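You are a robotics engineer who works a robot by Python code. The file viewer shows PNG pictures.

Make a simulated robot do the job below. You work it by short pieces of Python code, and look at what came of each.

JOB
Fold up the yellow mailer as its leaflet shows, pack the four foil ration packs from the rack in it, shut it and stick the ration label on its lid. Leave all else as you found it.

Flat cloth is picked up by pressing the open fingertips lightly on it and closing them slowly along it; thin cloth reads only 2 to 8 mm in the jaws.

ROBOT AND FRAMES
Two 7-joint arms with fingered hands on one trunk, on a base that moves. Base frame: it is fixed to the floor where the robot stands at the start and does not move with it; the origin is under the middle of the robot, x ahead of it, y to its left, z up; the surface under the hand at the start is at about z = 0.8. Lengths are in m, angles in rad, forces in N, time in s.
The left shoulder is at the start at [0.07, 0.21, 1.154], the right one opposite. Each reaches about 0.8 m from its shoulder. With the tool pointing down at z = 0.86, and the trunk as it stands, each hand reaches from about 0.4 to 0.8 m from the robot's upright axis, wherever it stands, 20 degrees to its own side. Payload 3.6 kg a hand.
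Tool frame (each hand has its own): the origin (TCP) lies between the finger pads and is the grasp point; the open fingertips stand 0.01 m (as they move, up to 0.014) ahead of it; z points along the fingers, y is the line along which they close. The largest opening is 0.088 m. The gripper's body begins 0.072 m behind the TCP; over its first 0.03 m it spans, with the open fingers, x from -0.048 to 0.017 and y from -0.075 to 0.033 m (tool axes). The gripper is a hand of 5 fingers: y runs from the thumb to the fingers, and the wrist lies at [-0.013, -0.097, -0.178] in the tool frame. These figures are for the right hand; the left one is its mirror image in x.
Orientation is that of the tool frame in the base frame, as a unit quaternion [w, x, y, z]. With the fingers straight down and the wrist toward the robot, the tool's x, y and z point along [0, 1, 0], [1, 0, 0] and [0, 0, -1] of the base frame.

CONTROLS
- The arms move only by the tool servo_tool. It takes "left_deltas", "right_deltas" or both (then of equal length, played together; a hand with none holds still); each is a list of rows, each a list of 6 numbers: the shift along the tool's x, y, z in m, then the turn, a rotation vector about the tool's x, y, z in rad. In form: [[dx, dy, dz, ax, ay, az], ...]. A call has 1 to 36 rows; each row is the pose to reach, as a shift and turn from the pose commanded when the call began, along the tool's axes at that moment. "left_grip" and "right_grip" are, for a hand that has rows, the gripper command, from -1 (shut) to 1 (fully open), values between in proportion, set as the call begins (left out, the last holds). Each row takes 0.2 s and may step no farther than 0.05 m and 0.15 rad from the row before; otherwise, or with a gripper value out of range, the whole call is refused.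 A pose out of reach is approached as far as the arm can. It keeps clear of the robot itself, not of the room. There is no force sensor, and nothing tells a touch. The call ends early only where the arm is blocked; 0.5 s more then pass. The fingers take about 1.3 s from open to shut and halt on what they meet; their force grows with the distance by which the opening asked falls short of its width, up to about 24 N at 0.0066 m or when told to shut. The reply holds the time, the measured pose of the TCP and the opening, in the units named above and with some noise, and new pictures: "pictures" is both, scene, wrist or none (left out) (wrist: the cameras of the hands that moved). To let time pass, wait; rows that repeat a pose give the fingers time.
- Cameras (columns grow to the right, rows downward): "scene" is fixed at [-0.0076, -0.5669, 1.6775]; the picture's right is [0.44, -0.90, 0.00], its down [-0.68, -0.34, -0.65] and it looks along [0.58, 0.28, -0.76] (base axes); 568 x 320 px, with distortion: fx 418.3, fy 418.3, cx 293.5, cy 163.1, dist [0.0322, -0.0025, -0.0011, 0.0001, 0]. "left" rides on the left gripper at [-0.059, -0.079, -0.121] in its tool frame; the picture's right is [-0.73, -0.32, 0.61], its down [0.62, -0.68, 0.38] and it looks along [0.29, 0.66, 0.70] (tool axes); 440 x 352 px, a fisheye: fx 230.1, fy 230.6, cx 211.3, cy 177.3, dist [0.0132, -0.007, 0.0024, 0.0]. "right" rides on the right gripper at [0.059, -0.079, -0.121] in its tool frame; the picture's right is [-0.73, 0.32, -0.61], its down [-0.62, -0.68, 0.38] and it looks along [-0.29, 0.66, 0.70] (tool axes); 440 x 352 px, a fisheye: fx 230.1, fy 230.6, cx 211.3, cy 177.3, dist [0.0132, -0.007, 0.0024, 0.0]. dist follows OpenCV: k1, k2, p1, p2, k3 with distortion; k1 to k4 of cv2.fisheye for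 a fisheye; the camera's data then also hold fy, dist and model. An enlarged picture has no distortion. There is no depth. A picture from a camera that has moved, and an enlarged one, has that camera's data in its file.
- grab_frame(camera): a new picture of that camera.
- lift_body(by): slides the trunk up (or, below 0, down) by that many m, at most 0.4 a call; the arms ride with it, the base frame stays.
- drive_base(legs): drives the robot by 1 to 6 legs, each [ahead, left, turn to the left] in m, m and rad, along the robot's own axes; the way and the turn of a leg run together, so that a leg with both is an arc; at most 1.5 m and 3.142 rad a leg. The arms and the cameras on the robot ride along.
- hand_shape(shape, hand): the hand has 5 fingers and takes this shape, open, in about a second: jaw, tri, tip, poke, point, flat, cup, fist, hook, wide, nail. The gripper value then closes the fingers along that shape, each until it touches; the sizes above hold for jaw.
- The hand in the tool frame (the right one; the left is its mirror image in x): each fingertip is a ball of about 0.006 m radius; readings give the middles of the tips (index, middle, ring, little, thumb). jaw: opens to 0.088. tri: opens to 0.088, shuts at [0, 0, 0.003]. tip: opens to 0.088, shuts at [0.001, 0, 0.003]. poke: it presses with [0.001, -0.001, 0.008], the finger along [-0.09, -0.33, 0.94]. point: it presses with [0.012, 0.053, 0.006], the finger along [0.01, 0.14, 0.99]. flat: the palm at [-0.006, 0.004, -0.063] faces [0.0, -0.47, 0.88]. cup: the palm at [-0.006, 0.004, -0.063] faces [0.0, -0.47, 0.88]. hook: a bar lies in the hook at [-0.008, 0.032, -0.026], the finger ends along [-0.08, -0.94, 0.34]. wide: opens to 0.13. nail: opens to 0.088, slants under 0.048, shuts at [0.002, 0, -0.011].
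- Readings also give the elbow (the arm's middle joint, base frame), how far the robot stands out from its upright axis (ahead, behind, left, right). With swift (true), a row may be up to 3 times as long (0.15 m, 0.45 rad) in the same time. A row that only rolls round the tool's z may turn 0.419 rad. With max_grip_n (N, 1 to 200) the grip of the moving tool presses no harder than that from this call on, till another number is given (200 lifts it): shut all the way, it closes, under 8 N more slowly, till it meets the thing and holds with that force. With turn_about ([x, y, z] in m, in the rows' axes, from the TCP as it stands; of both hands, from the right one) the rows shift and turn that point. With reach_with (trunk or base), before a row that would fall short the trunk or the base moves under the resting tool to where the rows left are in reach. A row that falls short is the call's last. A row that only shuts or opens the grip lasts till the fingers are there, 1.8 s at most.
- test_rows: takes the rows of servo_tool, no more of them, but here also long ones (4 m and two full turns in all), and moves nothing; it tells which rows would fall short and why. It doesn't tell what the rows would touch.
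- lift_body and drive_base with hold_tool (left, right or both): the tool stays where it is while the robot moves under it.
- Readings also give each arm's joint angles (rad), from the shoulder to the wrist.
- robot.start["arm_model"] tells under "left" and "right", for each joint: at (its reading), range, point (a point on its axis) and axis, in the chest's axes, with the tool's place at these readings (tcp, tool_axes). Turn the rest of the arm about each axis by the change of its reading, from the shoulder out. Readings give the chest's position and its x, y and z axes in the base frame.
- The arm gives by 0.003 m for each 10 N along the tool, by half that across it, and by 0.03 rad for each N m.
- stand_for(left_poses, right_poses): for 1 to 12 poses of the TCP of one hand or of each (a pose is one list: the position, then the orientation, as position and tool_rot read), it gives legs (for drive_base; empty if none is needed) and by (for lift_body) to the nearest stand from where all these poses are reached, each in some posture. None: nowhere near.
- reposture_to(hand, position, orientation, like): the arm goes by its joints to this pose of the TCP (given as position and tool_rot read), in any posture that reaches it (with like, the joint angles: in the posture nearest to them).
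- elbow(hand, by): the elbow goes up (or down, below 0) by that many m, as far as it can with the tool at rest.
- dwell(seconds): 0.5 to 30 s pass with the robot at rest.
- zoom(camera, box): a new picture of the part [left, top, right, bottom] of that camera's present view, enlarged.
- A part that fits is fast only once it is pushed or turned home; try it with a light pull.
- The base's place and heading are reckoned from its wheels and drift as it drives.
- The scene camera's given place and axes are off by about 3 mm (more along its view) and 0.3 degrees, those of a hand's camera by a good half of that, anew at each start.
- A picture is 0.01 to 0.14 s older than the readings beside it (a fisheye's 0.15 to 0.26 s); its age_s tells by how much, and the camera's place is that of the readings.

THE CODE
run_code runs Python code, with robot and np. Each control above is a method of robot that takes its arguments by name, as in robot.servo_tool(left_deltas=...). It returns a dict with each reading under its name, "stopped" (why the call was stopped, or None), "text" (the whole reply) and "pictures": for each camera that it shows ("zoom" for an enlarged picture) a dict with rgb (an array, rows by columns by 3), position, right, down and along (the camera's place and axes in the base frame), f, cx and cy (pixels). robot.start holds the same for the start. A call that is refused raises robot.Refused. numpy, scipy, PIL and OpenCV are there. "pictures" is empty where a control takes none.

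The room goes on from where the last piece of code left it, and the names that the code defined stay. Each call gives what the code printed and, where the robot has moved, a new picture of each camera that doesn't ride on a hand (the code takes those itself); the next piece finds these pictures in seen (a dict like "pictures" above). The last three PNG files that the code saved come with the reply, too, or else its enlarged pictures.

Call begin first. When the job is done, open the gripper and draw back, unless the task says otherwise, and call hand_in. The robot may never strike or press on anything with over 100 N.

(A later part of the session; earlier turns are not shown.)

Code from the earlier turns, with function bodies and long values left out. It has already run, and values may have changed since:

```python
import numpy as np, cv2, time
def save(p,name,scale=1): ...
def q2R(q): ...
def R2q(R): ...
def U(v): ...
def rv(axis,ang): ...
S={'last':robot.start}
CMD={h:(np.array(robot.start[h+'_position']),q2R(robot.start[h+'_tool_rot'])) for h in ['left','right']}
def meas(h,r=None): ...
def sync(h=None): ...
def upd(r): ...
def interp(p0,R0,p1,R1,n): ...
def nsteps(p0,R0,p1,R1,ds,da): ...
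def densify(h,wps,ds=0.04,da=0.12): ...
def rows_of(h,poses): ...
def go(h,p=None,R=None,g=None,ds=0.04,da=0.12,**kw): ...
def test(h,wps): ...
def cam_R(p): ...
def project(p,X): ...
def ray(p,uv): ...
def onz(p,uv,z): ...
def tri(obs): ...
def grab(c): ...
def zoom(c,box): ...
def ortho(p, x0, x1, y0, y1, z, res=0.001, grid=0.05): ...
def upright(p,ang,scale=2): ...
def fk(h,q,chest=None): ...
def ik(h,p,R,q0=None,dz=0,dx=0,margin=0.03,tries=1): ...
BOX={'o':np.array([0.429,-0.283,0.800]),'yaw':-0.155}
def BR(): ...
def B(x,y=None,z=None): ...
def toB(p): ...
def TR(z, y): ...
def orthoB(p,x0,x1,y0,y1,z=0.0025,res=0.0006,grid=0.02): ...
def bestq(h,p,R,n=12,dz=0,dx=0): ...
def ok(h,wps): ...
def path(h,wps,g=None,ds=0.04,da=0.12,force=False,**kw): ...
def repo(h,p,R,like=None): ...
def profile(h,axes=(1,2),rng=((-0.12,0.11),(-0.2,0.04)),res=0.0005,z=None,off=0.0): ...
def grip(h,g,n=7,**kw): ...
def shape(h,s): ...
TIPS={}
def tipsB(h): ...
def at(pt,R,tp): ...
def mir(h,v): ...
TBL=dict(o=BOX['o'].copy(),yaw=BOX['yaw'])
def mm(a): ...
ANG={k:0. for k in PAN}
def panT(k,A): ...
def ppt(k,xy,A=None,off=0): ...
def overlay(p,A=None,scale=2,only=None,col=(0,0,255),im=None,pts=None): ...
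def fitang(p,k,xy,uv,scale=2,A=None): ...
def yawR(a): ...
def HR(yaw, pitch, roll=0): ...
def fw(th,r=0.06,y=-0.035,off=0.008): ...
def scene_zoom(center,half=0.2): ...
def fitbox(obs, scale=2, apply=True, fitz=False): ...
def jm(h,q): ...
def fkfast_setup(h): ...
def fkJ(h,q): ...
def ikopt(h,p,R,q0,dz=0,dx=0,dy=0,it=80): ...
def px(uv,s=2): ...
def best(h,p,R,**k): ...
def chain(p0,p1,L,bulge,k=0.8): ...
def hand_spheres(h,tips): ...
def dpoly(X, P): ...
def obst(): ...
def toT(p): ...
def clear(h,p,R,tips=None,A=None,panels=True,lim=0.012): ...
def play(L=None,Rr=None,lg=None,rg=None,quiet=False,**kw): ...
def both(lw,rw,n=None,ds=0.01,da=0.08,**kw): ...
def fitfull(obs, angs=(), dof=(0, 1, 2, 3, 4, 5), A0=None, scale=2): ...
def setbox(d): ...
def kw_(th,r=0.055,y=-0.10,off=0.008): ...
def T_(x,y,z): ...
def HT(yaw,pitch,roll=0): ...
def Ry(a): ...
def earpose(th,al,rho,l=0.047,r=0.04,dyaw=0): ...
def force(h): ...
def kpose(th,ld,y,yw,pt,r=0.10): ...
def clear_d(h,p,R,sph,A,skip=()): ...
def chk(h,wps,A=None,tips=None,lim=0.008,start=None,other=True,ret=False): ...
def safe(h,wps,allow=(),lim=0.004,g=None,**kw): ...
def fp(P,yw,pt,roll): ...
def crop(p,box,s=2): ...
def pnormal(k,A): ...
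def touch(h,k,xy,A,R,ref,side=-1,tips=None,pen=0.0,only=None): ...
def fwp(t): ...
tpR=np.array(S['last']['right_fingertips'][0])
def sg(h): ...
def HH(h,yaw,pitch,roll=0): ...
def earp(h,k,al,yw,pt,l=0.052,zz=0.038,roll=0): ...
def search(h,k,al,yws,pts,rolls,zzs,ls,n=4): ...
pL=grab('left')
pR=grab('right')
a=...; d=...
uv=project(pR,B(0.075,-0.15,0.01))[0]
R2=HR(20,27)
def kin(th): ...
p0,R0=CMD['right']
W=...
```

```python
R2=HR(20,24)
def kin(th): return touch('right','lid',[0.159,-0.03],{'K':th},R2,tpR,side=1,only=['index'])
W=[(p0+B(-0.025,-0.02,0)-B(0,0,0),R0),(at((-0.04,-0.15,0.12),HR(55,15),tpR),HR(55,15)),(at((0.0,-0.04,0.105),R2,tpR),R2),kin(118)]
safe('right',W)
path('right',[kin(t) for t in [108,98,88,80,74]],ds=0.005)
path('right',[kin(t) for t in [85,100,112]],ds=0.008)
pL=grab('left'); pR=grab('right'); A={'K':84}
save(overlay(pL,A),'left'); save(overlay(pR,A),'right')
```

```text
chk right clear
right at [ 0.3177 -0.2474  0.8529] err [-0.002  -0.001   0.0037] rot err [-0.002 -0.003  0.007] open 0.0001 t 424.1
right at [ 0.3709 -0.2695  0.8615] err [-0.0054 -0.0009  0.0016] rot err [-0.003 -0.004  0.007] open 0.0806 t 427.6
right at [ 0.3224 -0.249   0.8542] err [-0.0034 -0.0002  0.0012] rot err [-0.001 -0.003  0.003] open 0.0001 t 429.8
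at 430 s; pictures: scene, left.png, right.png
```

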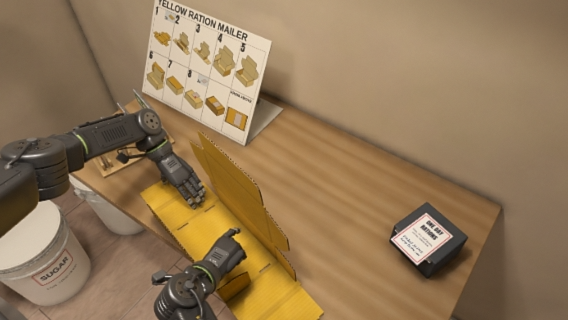

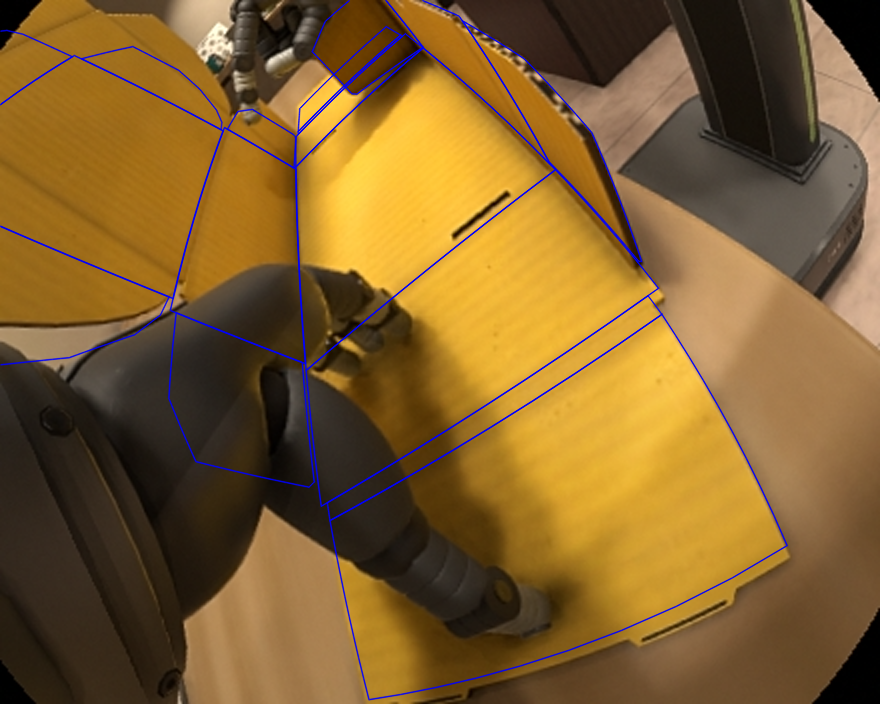

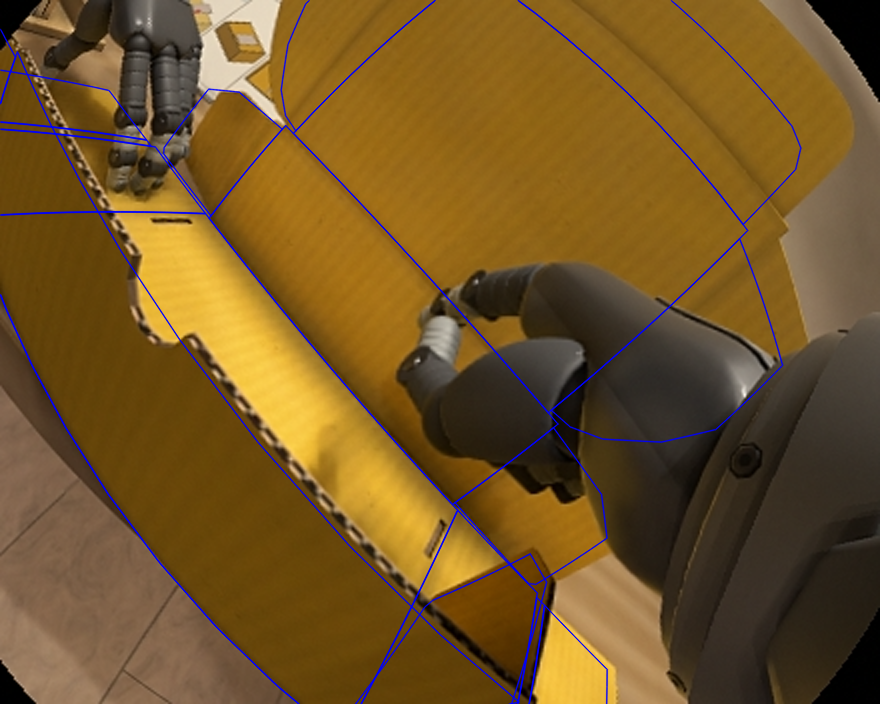

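```python
print(fitang(pR,('K','lid'),(293,-104),(789,228)),fitang(pR,'eKL',(130,182),(212,97),A={'K':92}))
path('right',[kin(t) for t in [100,88,78,72,67]],ds=0.005)
pa=grab('right')
path('right',[kin(t) for t in [80,95,112]],ds=0.008)
pL=grab('left'); pR=grab('right'); A={'K':84}
save(overlay(pa,{'K':70}),'z1'); save(overlay(pR,A),'right')
```

```text
(np.float64(97.0), np.float64(1.729483520711621)) (np.float64(-10.5), np.float64(7.036345381208842))
right at [ 0.3808 -0.2729  0.8595] err [-0.0039 -0.001   0.0019] rot err [-0.001 -0.007  0.01 ] open 0.0805 t 433.4
right at [ 0.3218 -0.2503  0.8555] err [-0.0047 -0.0012  0.0023] rot err [-0.001 -0.003  0.004] open 0.0002 t 435.9
at 436 s; pictures: scene, z1.png, right.png
```

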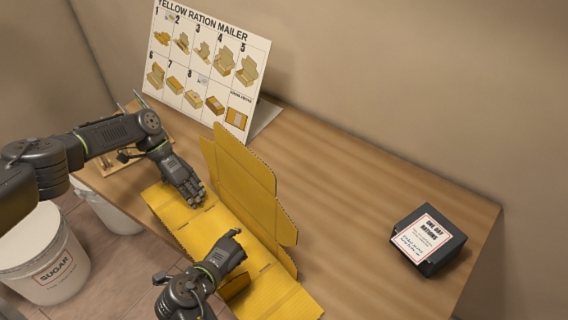

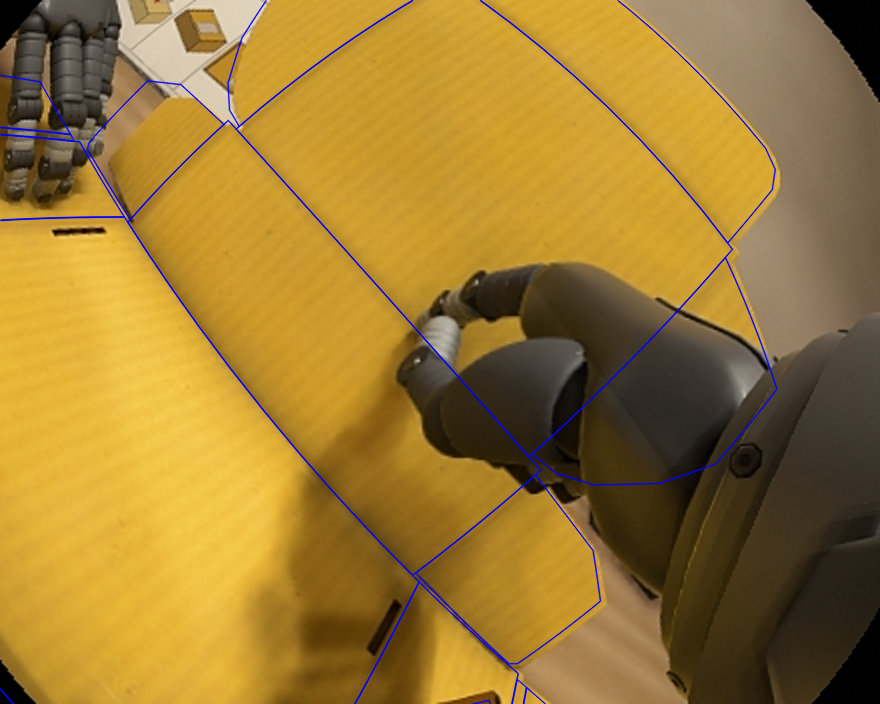

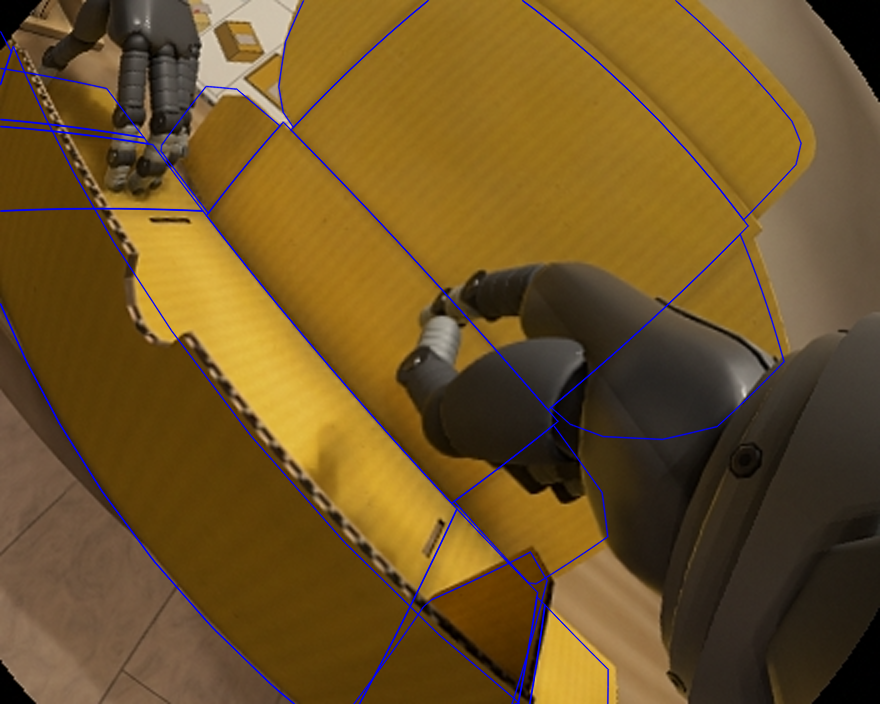

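```python
ANG.update(K=88,lid=0,eKL=-12,eKR=3)
safe('right',[(at((-0.01,-0.08,0.125),HR(40,15),tpR),HR(40,15)),(at((-0.01,-0.2,0.12),HR(75,15),tpR),HR(75,15))]); sync('right')
p0,R0=CMD['left']; go('left',p0+[0,0,0.014],ds=0.007,quiet=True); go('left',p0+B(-0.012,0,0.045)-B(0,0,0),ds=0.02,quiet=True); sync('left')
RHh=HR(-72,-1)
for x in [0.005,0.01,0.015]: print(x,clear('left',B(x,0.04,0.003),RHh,lim=0.02))
safe('left',[(B(-0.005,0.15,0.06),HR(-85,-1)),(B(0.0,0.04,0.05),RHh),(B(0.008,0.04,0.02),RHh)],g=0.8)
save(overlay(grab('left')),'left'); save(overlay(grab('right')),'right')
```

```text
chk right clear
right at [ 0.2448 -0.4299  0.9049] err [-0.0034 -0.0017  0.0016] rot err [ 0.009 -0.004  0.004] open 0.0002 t 438.5
0.005 table:middle-3 base:middle-6 K:little11 lid:palm18 sL:thumb15
0.01 table:middle-3 base:middle-6 K:little6 lid:palm13 sL:thumb15
0.015 table:middle-3 base:middle-6 K:little1 lid:palm8 sL:thumb15
chk left clear
left at [ 0.3733 -0.1663  0.8187] err [-0.0003 -0.0052 -0.0013] rot err [-0.001  0.001  0.002] open 0.1186 t 443.2
at 443 s; pictures: scene, left.png, right.png
```

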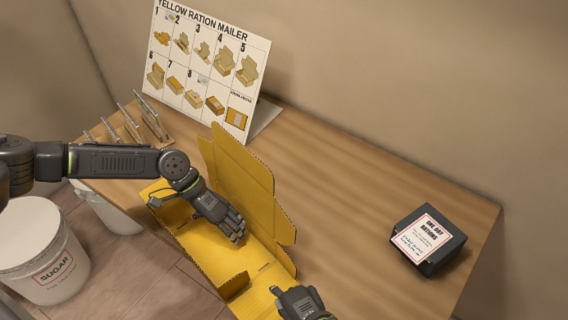

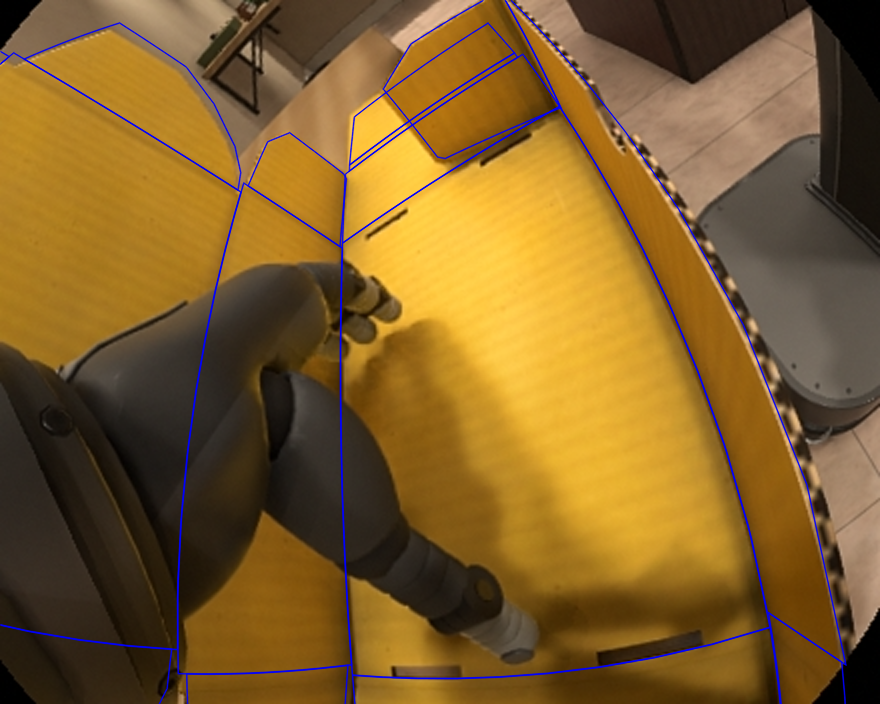

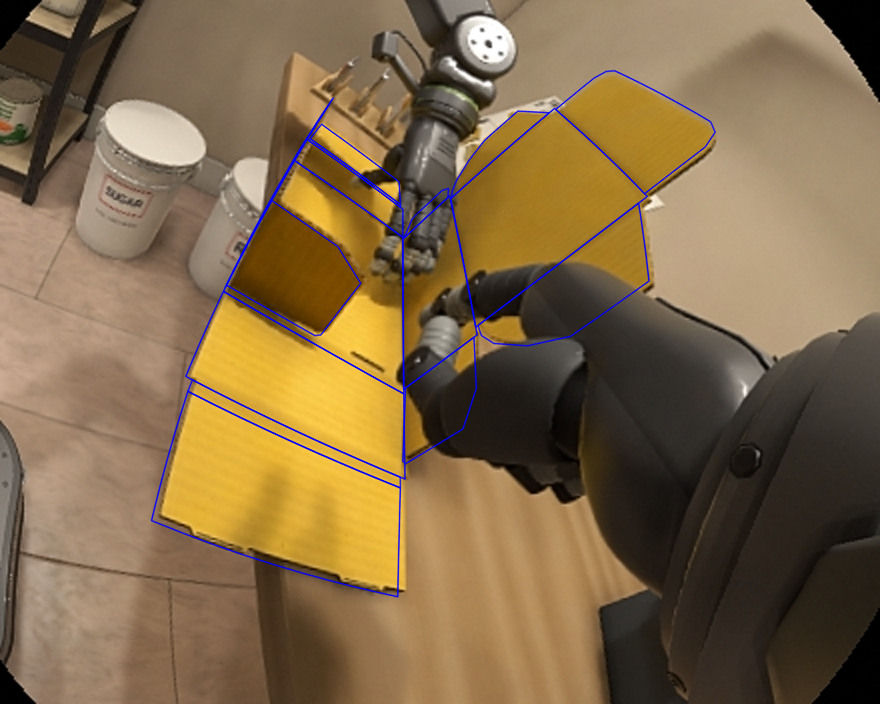

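```python
sync('left'); go('left',B(0.014,0.04,0.016),RHh,quiet=True)
go('left',B(0.014,0.04,-0.012),ds=0.005,quiet=True); force('left')
EK=[(-18,98,15,0,0.058,0.017),(0,98,15,0,0.058,0.017),(15,94,15,0,0.058,0.017),(30,88,15,2,0.058,0.018),(45,82,14,4,0.056,0.02),(60,76,12,6,0.055,0.026),(80,68,10,10,0.053,0.035),(100,60,10,13,0.052,0.041),(115,55,10,15,0.052,0.041),(127,53,10,15,0.052,0.041)]
W=[earp('right','eKR',al,yw,pt,l,zz,ro) for al,yw,pt,ro,l,zz in EK]
for e,w in zip(EK,W): print(e[0],clear('right',*w,A={'eKR':e[0]}))
W0=[(at((0.02,-0.208,0.05),HR(88,15),tpR),HR(88,15)),(at((0.10,-0.205,0.025),HR(96,15),tpR),HR(96,15)),W[0]]
safe('right',W0)
path('right',W[1:5],ds=0.005); force('right')
save(overlay(grab('left'),{'eKR':45}),'left'); save(overlay(grab('right'),{'eKR':45}),'right')
```

```text
left err(box) [ 0.9  4.3 11.3] rot [-0.017 -0.016  0.006]
-18 table:index12 eKR:index0
0 eKR:index0 sR:index11
15 eKR:index0 sR:index10
30 eKR:index0 sR:index11
45 eKR:index0
60 eKR:index0
80 eKR:index0
100 eKR:index0
115 eKR:index0
127 eFR:thumb7 eKR:index0 dR:little11
chk right clear
right at [ 0.3862 -0.4412  0.805 ] err [-0.0005 -0.0028 -0.0007] rot err [-0.011  0.004 -0.   ] open 0.0002 t 448.8
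right at [ 0.3183 -0.4067  0.8087] err [ 0.0002  0.0006 -0.0022] rot err [-0.01   0.007  0.002] open 0.0806 t 452.9
right err(box) [-0.1  0.6 -2.2] rot [-0.012  0.003  0.002]
at 453 s; pictures: scene, left.png, right.png
```

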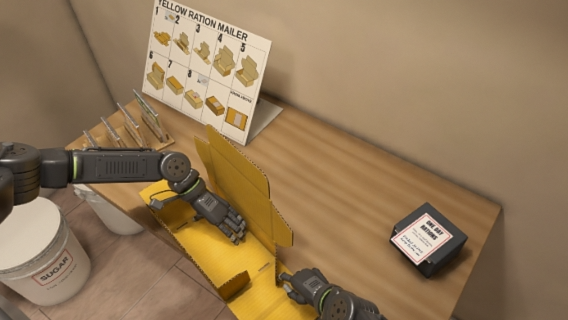

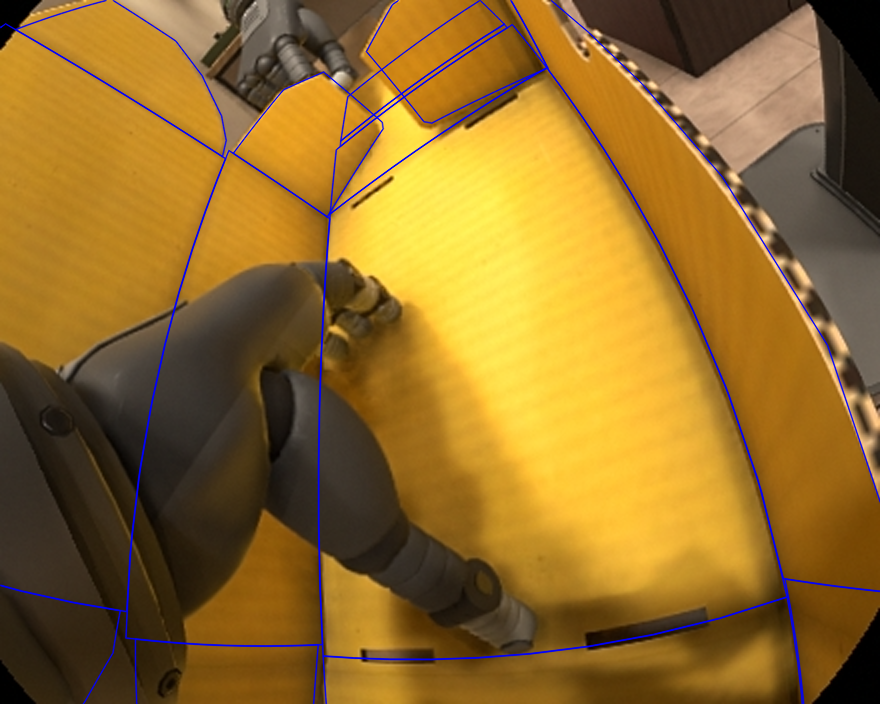

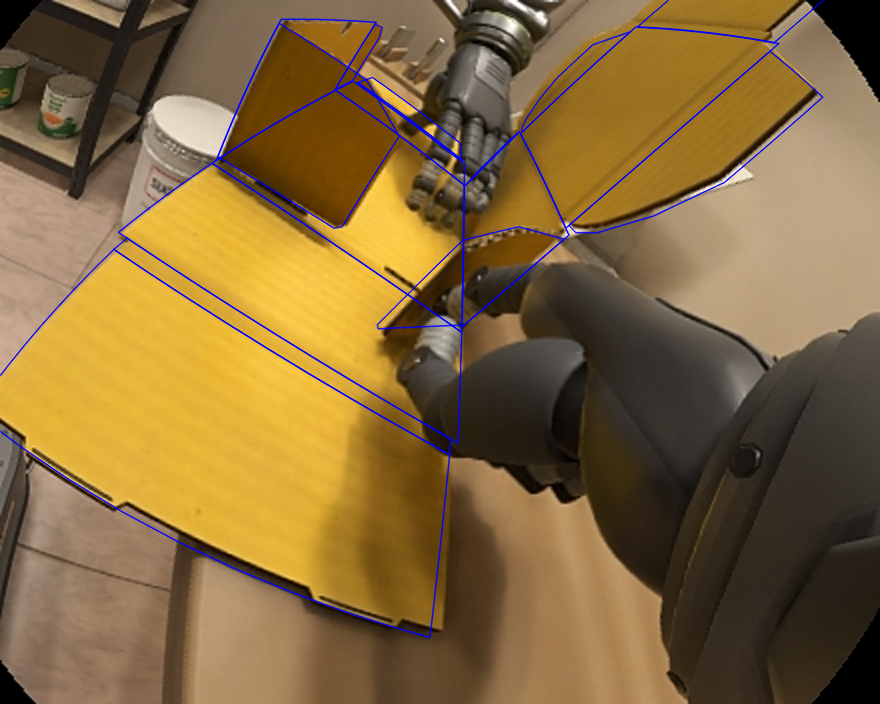

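```python
path('right',W[5:],ds=0.007); force('right')
save(overlay(grab('left'),{'eKR':127}),'z1')
ANG['eKR']=86
path('right',[W[-2],W[-3],W[-4],earp('right','eKR',55,70,10,0.062,0.041,10)],ds=0.012)
safe('right',[(at((0.0,-0.18,0.11),HR(75,0),tpR),HR(75,0))])
pL=grab('left'); pR=grab('right')
save(overlay(pL),'left'); save(overlay(pR),'right')
```

```text
right at [ 0.3097 -0.3254  0.8305] err [-0.0006 -0.001  -0.0031] rot err [-0.008  0.006 -0.   ] open 0.0806 t 456.9
right err(box) [-0.2 -1.1 -3.1] rot [-0.01   0.003 -0.   ]
right at [ 0.2985 -0.3968  0.8331] err [ 0.0005 -0.0007 -0.0003] rot err [-0.011  0.005 -0.001] open 0.0806 t 459.1
chk right clear
right at [ 0.2616 -0.414   0.9066] err [-0.0017  0.0012 -0.001 ] rot err [-0.006  0.002  0.001] open 0.0806 t 460.3
at 460 s; pictures: scene, z1.png, left.png, right.png
```

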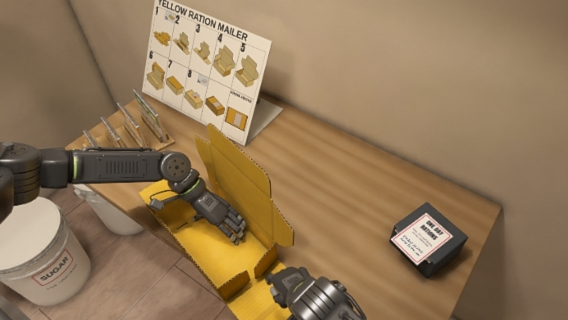

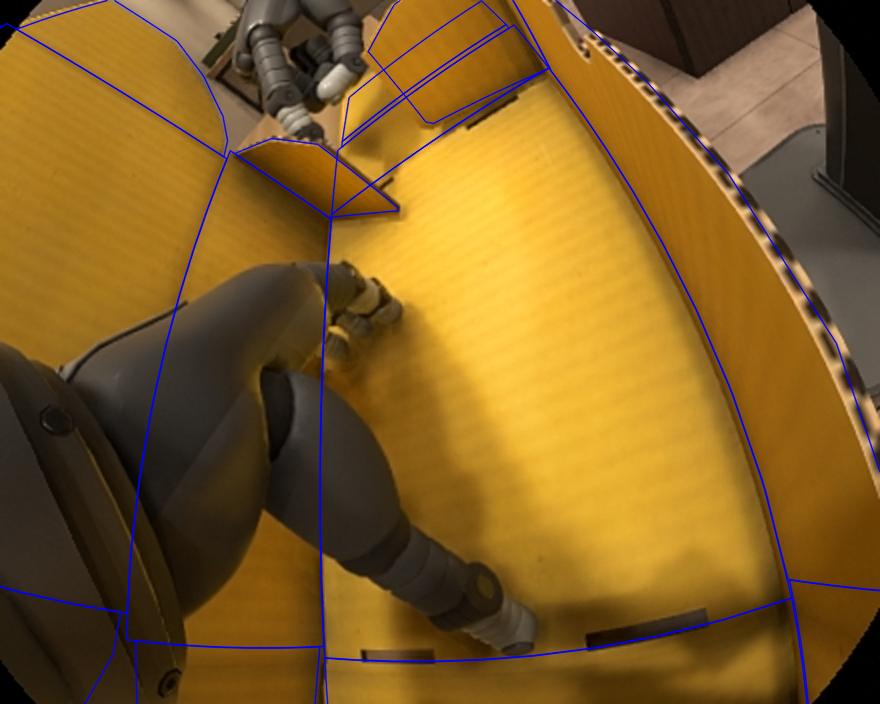

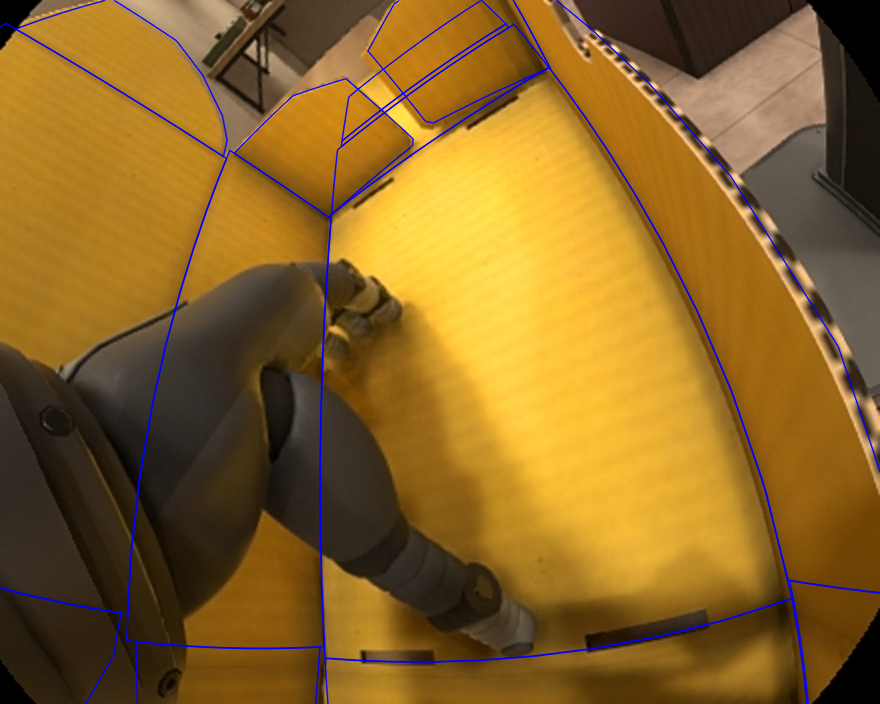

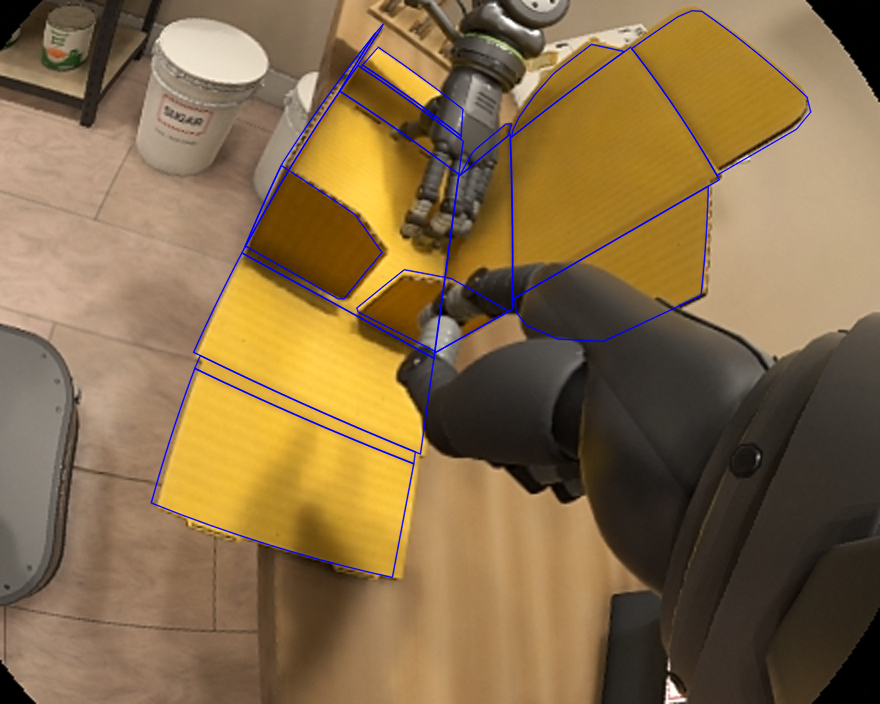

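```python
ANG.update(eKR=84,eFR=85,F=84.5,K=87.5)
safe('right',[(T_(-0.08,-0.25,0.17),HT(70,0))])
def rigid(h,dyaw,dxy,about=None):
    p,R=CMD[h]; c=BOX['o'] if about is None else about; Rz=yawR(dyaw)
    return c+Rz@(p-c)+rv([0,0,1],TBL['yaw'])@np.array([dxy[0],dxy[1],0]),Rz@R
w=rigid('left',8,(-0.003,-0.02)); path('left',[w],ds=0.003,da=0.015); force('left')
pL=grab('left'); pR=grab('right')
BOX['o']=BOX['o']+rv([0,0,1],TBL['yaw'])@np.array([-0.003,-0.02,0]); BOX['yaw']+=np.radians(8)
save(overlay(pL),'left'); save(overlay(pR),'right')
```

```text
chk right clear
right at [ 0.3051 -0.5137  0.9714] err [-0.0018  0.0002  0.0014] rot err [-0.01   0.002  0.003] open 0.0806 t 461.7
left at [ 0.3725 -0.1734  0.8008] err [0.0041 0.0057 0.0128] rot err [-0.025 -0.01  -0.01 ] open 0.1196 t 464.3
left err(box) [ 1.7  6.8 12.8] rot [-0.02  -0.018 -0.01 ]
at 464 s; pictures: scene, left.png, right.png
```

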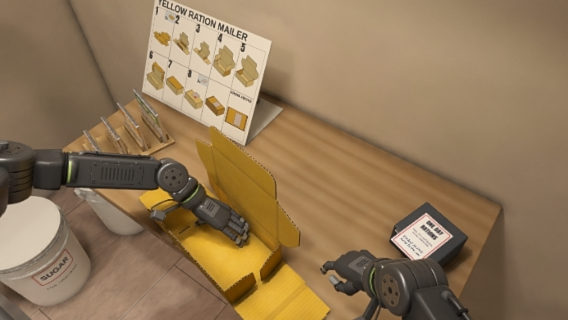

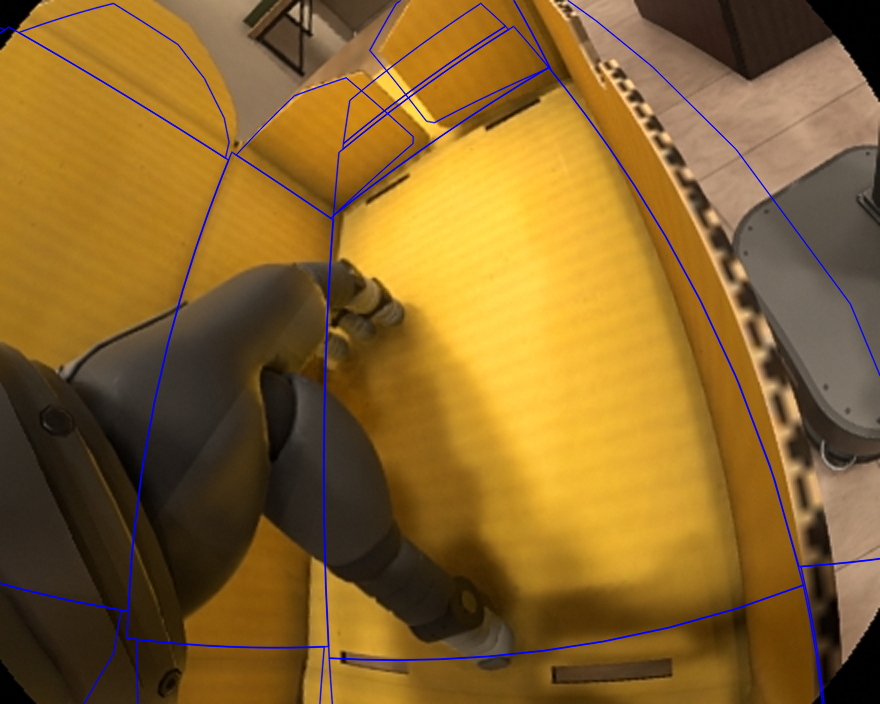

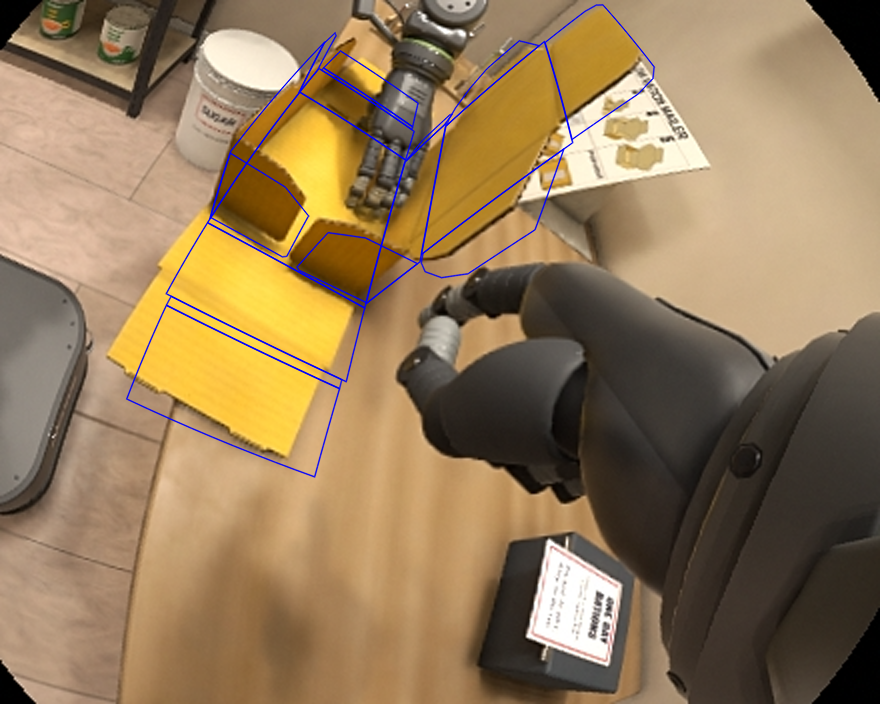

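```python
d,a=fitfull([(pL,'base',(-40,109),(612,671)),(pL,'base',(40,-109),(388,188)),(pL,'base',(-40,-109),(512,113)),(pR,'iR',(-68,-270),(108,356)),(pR,'iR',(68,-270),(288,457)),(pR,'F',(-148,-112),(235,143)),(pR,'eFL',(-130,182),(354,39)),(pR,'K',(149,-108),(420,260)),(pR,'lid',(293,104),(545,43)),(pR,'eKR',(130,-182),(318,220))],angs=['F','K','sR','eKR'],dof=(0,1,5))
setbox(d); ANG.update({k:a[k] for k in ['F','K','eKR']})
print(toT(BOX['o']),np.degrees(BOX['yaw']-TBL['yaw']))
print('sugar',toT(onz(pR,[px((215,168)),px((180,135))],0.0)),'top',toT(onz(pR,[px((250,63))],0.33)))
ptL=np.array(TIPS['point',1]); tpL=ptL[0]
def earp(h,k,al,yw,pt,l=0.052,zz=0.038,roll=0,tips=None):
    tips=np.array(S['last'][h+'_fingertips'] if tips is None else tips); x=(0.075+zz)*(1 if 'K' in k else -1)
    return touch(h,k,[x,sg(h)*(0.112+l)],{k:al},HH(h,yw,pt,roll),tips[0],only=['index'],tips=tips)
poses=[('left',*earp('left','eKL',-28,96,15,0.058,0.017,0,ptL)),('left',*earp('left','eKL',127,53,10,0.052,0.041,15,ptL)),('left',*earp('left','eFL',-15,45,15,0.058,0.02,0,ptL)),('left',*earp('left','eFL',128,100,15,tips=ptL)),('right',B(0.012,-0.03,0.0),HR(72,-1)),('right',B(0.0,-0.03,0.12),HR(72,-1))]
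for dx in [0.04,0.08]:
  for dy in [0.1,0.2,0.28]:
    for dz in [-0.06,0]:
        o=[best(h,p,R,dx=dx,dy=dy,dz=dz,it=40) for h,p,R in poses]
        print(dx,dy,dz,[float(round(a[2],2) if a[1]<0.002 else -round(a[1],3)) for a in o])
```

```text
mm [ 3.1 11.1  0. ] deg [ 0.   0.  -5.3] {'F': 87.2, 'K': 88.3, 'sR': 0.7, 'eKR': 80.2} res [ -0.  -5.  -4.   2.  -0.   0.   1.   1.   1.  -0.   4.  -8.   2.   2.  -8. -13.   5.   3.   2.   1.]
[-0.084   0.0624  0.    ] -9.802503551567348
sugar [[-0.2596  0.8319 -0.8   ]
 [-0.4254  0.9029 -0.8   ]] top [[-0.317   0.9595 -0.47  ]]
0.04 0.1 -0.06 [-0.047, 0.72, 0.49, 0.38, 0.67, 0.46]
0.04 0.1 0 [-0.058, 0.68, 0.68, 0.38, 0.77, 0.55]
0.04 0.2 -0.06 [-0.022, 0.8, 0.32, 0.57, 0.61, 0.34]
0.04 0.2 0 [-0.04, 0.84, 0.52, 0.56, 0.77, 0.44]
0.04 0.28 -0.06 [-0.034, 0.83, 0.27, 0.63, 0.6, 0.34]
0.04 0.28 0 [-0.062, 0.92, 0.47, 0.61, 0.77, 0.43]
0.08 0.1 -0.06 [-0.062, 0.71, 0.41, 0.46, 0.58, 0.32]
0.08 0.1 0 [-0.039, 0.77, 0.6, 0.48, 0.7, 0.41]
0.08 0.2 -0.06 [0.15, 0.64, 0.24, 0.57, 0.47, 0.2]
0.08 0.2 0 [-0.011, 0.81, 0.44, 0.55, 0.64, 0.3]
0.08 0.28 -0.06 [0.26, 0.67, 0.18, 0.64, 0.47, 0.19]
0.08 0.28 0 [-0.019, 0.83, 0.38, 0.69, 0.64, 0.29]
at 464 s; pictures: none, as the robot has not moved
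```

```python
p0,R0=CMD['left']; go('left',p0+[0,0,0.018],ds=0.007,quiet=True); sync('left'); p0,R0=CMD['left']
safe('left',[(p0+B(-0.008,0,0.02)-B(0,0,0),R0),(p0+B(-0.03,0,0.12)-B(0,0,0),R0),(T_(-0.2,0.17,0.17),HT(-70,0))],allow=('base','table','K','sL'))
safe('right',[(T_(-0.22,-0.28,0.16),HT(65,0))])
print(S['last']['robot x, y, heading'])
r=upd(robot.drive_base(legs=[[0.0,0.25,0],[0.0,0,-0.12],[0.075,0,0]])); sync(); print(r['stopped'],r['robot x, y, heading'],toB(r['chest position']))
r=upd(robot.lift_body(by=-0.04)); sync()
print(toB(meas('left')[0]),toB(meas('right')[0]))
shape('left','point'); tpL=np.array(S['last']['left_fingertips'][0]); shape('right','wide')
pL=grab('left'); pR=grab('right'); save(overlay(pL),'left'); save(overlay(pR),'right')
```

```text
chk left base:index7@0.3 K:little3@0.3
left at [ 0.2535 -0.0844  0.97  ] err [ 0.0003 -0.004  -0.    ] rot err [ 0.002  0.    -0.002] open 0.1162 t 467.7
chk right clear
right at [ 0.1623 -0.5223  0.9587] err [-0.0016 -0.0004 -0.0013] rot err [-0.01   0.009  0.003] open 0.0806 t 469.8
[-0.1278, -0.2917, -0.148]
None [-0.0134, -0.0623, -0.257] [-0.3851  0.0199  0.4575]
[-0.0636  0.3018  0.13  ] [-0.061  -0.1459  0.1191]
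at 477 s; pictures: scene, left.png, right.png
```

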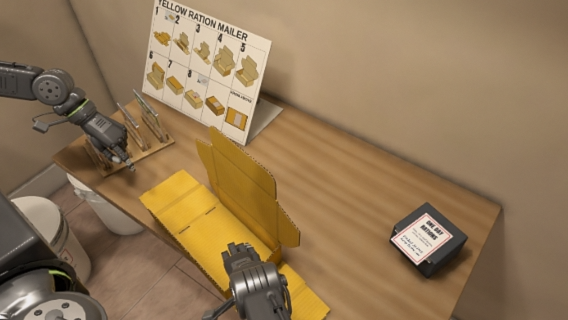

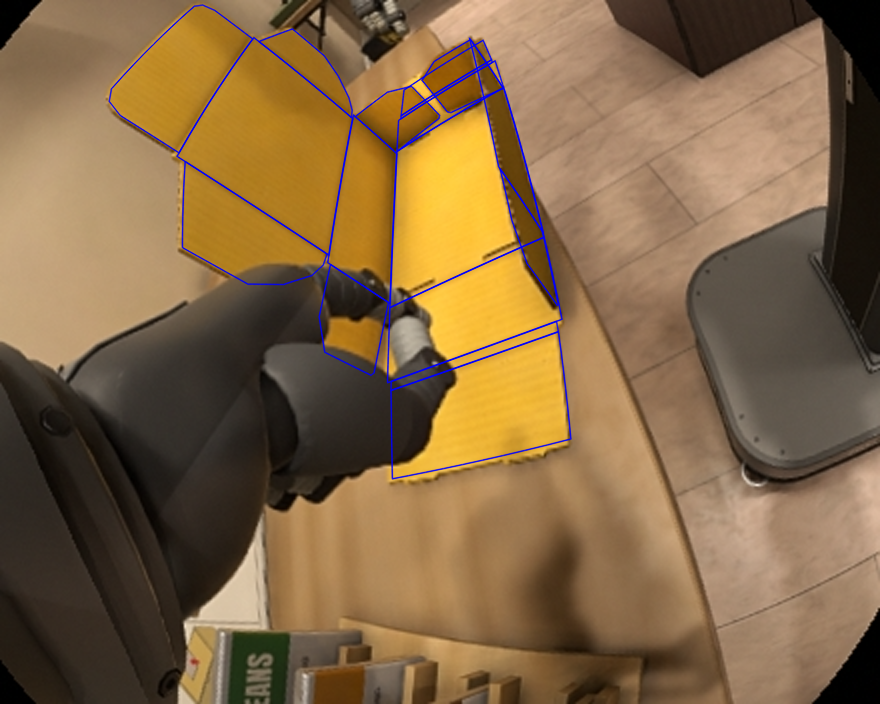

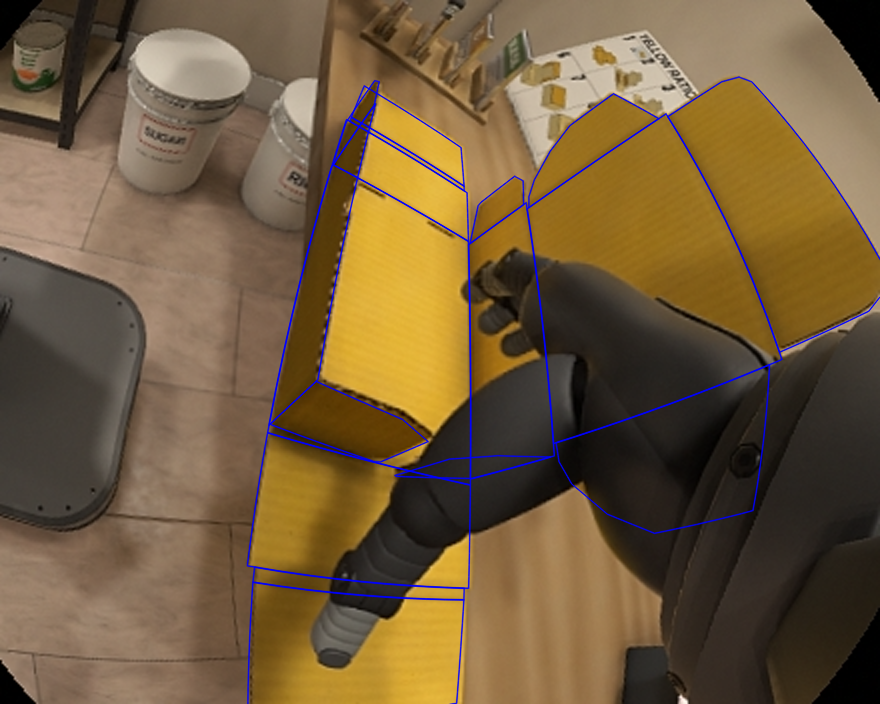

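```python
RRh=HR(74,-1)
safe('right',[(B(-0.01,-0.04,0.12),RRh)],g=0.5); grip('right',0.5,n=3,quiet=True); sync('right')
print(S['last']['right_fingertips'])
for x in [0.008,0.014]: print(x,clear('right',B(x,-0.025,0.006),RRh,lim=0.025))
safe('right',[(B(0.006,-0.025,0.10),RRh),(B(0.012,-0.025,0.022),RRh)],lim=0.003)
sync('right'); go('right',B(0.013,-0.025,0.018),RRh,quiet=True)
go('right',B(0.013,-0.025,-0.006),ds=0.005,quiet=True); force('right')
EFl=[(-15,45,15,0,0.056,0.022),(0,45,15,0,0.056,0.022),(20,52,15,0,0.056,0.022),(40,62,15,0,0.055,0.024),(60,70,15,0,0.054,0.028),(80,80,15,0,0.052,0.033),(100,90,15,0,0.052,0.036),(115,95,15,0,0.052,0.036),(129,100,15,0,0.052,0.036)]
WF=[earp('left','eFL',al,yw,pt,l,zz,ro) for al,yw,pt,ro,l,zz in EFl]
EKl=[(-32,96,15,0,0.058,0.017),(-15,96,15,0,0.058,0.017)]+EK[1:]
WKl=[earp('left','eKL',al,yw,pt,l,zz,ro) for al,yw,pt,ro,l,zz in EKl]
print(test('left',WF).split('\n')[0]); print(test('left',[WF[3],WKl[0]]+WKl).split('\n')[0])
for e,w in zip(EFl,WF): print(e[0],clear('left',*w,A={'eFL':e[0]}))
chk('left',WF[1:],start=WF[0])
save(overlay(grab('right')),'right')
```

```text
chk right clear
right at [ 0.3272 -0.2376  0.9178] err [-0.0016  0.0017 -0.0022] rot err [-0.     0.003  0.002] open 0.0998 t 478.6
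[[0.0046, 0.0532, 0.0], [-0.0095, 0.0538, 0.0002], [-0.0231, 0.0556, -0.003], [-0.0364, 0.0522, -0.0202], [-0.0001, -0.0552, -0.0004]]
0.008 table:middle-1 base:middle-5 K:little9 lid:palm14
0.014 table:middle-1 base:middle-5 K:little3 lid:palm8
chk right K:little6@2.0 lid:little7@1.9
right at [ 0.3567 -0.2321  0.8206] err [ 0.0022  0.0001 -0.0014] rot err [-0.     0.003  0.002] open 0.0964 t 481.4
right err(box) [ 0.7  0.6 13.9] rot [ 0.029 -0.017 -0.008]
every row is in reach
every row is in reach
-15 eFL:index0
0 eFL:index0
20 eFL:index0
40 eFL:index0
60 eFL:index0
80 eFL:index0
100 eFL:index0
115 eFL:index0
129 eFL:index0
chk left eFL:index-8@1.8
at 484 s; pictures: scene, right.png
```

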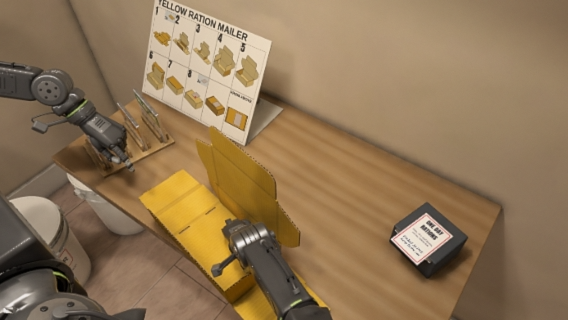

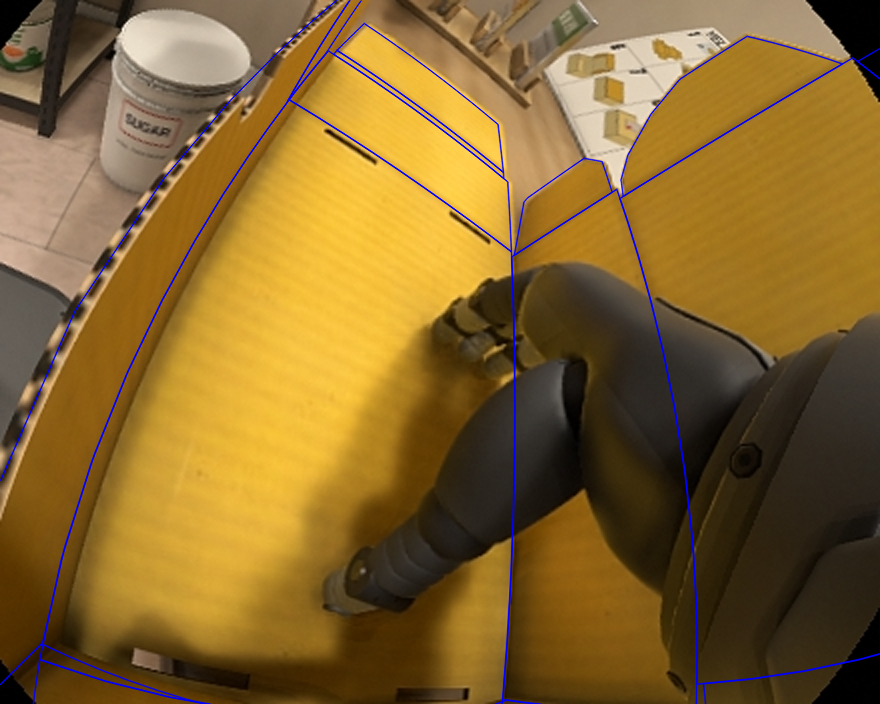

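```python
R=HH('left',55,15)
safe('left',[(at((-0.105,0.22,0.07),R,tpL),R),WF[0]]); force('left')
path('left',WF[1:5],ds=0.006)
save(overlay(grab('right'),{'eFL':60}),'z1')
path('left',WF[5:],ds=0.007); force('left')
save(overlay(grab('right'),{'eFL':129}),'z2')
ANG['eFL']=85
path('left',[WF[-2],WF[-3],WF[-4],earp('left','eFL',55,85,15,l=0.062)],ds=0.012)
save(overlay(grab('right')),'right')
```

```text
chk left clear
left at [0.2935 0.0339 0.8103] err [-0.0049  0.0013  0.0006] rot err [0.004 0.001 0.001] open 0.0 t 487.8
left err(box) [-5.1 -0.4  0.6] rot [0.004 0.002 0.001]
left at [ 0.3771 -0.0035  0.8181] err [ 0.001   0.0015 -0.0008] rot err [-0.003  0.001  0.003] open 0.0 t 492.8
left at [ 0.3828 -0.0728  0.8259] err [ 0.0001  0.0019 -0.0011] rot err [0.    0.006 0.001] open 0.0 t 495.9
left err(box) [-0.5  1.8 -1.1] rot [-0.001  0.005  0.001]
left at [ 0.3934 -0.0031  0.8278] err [-0.001  -0.0006 -0.0012] rot err [-0.001  0.003 -0.   ] open 0.0806 t 498.4
at 498 s; pictures: scene, z1.png, z2.png, right.png
```

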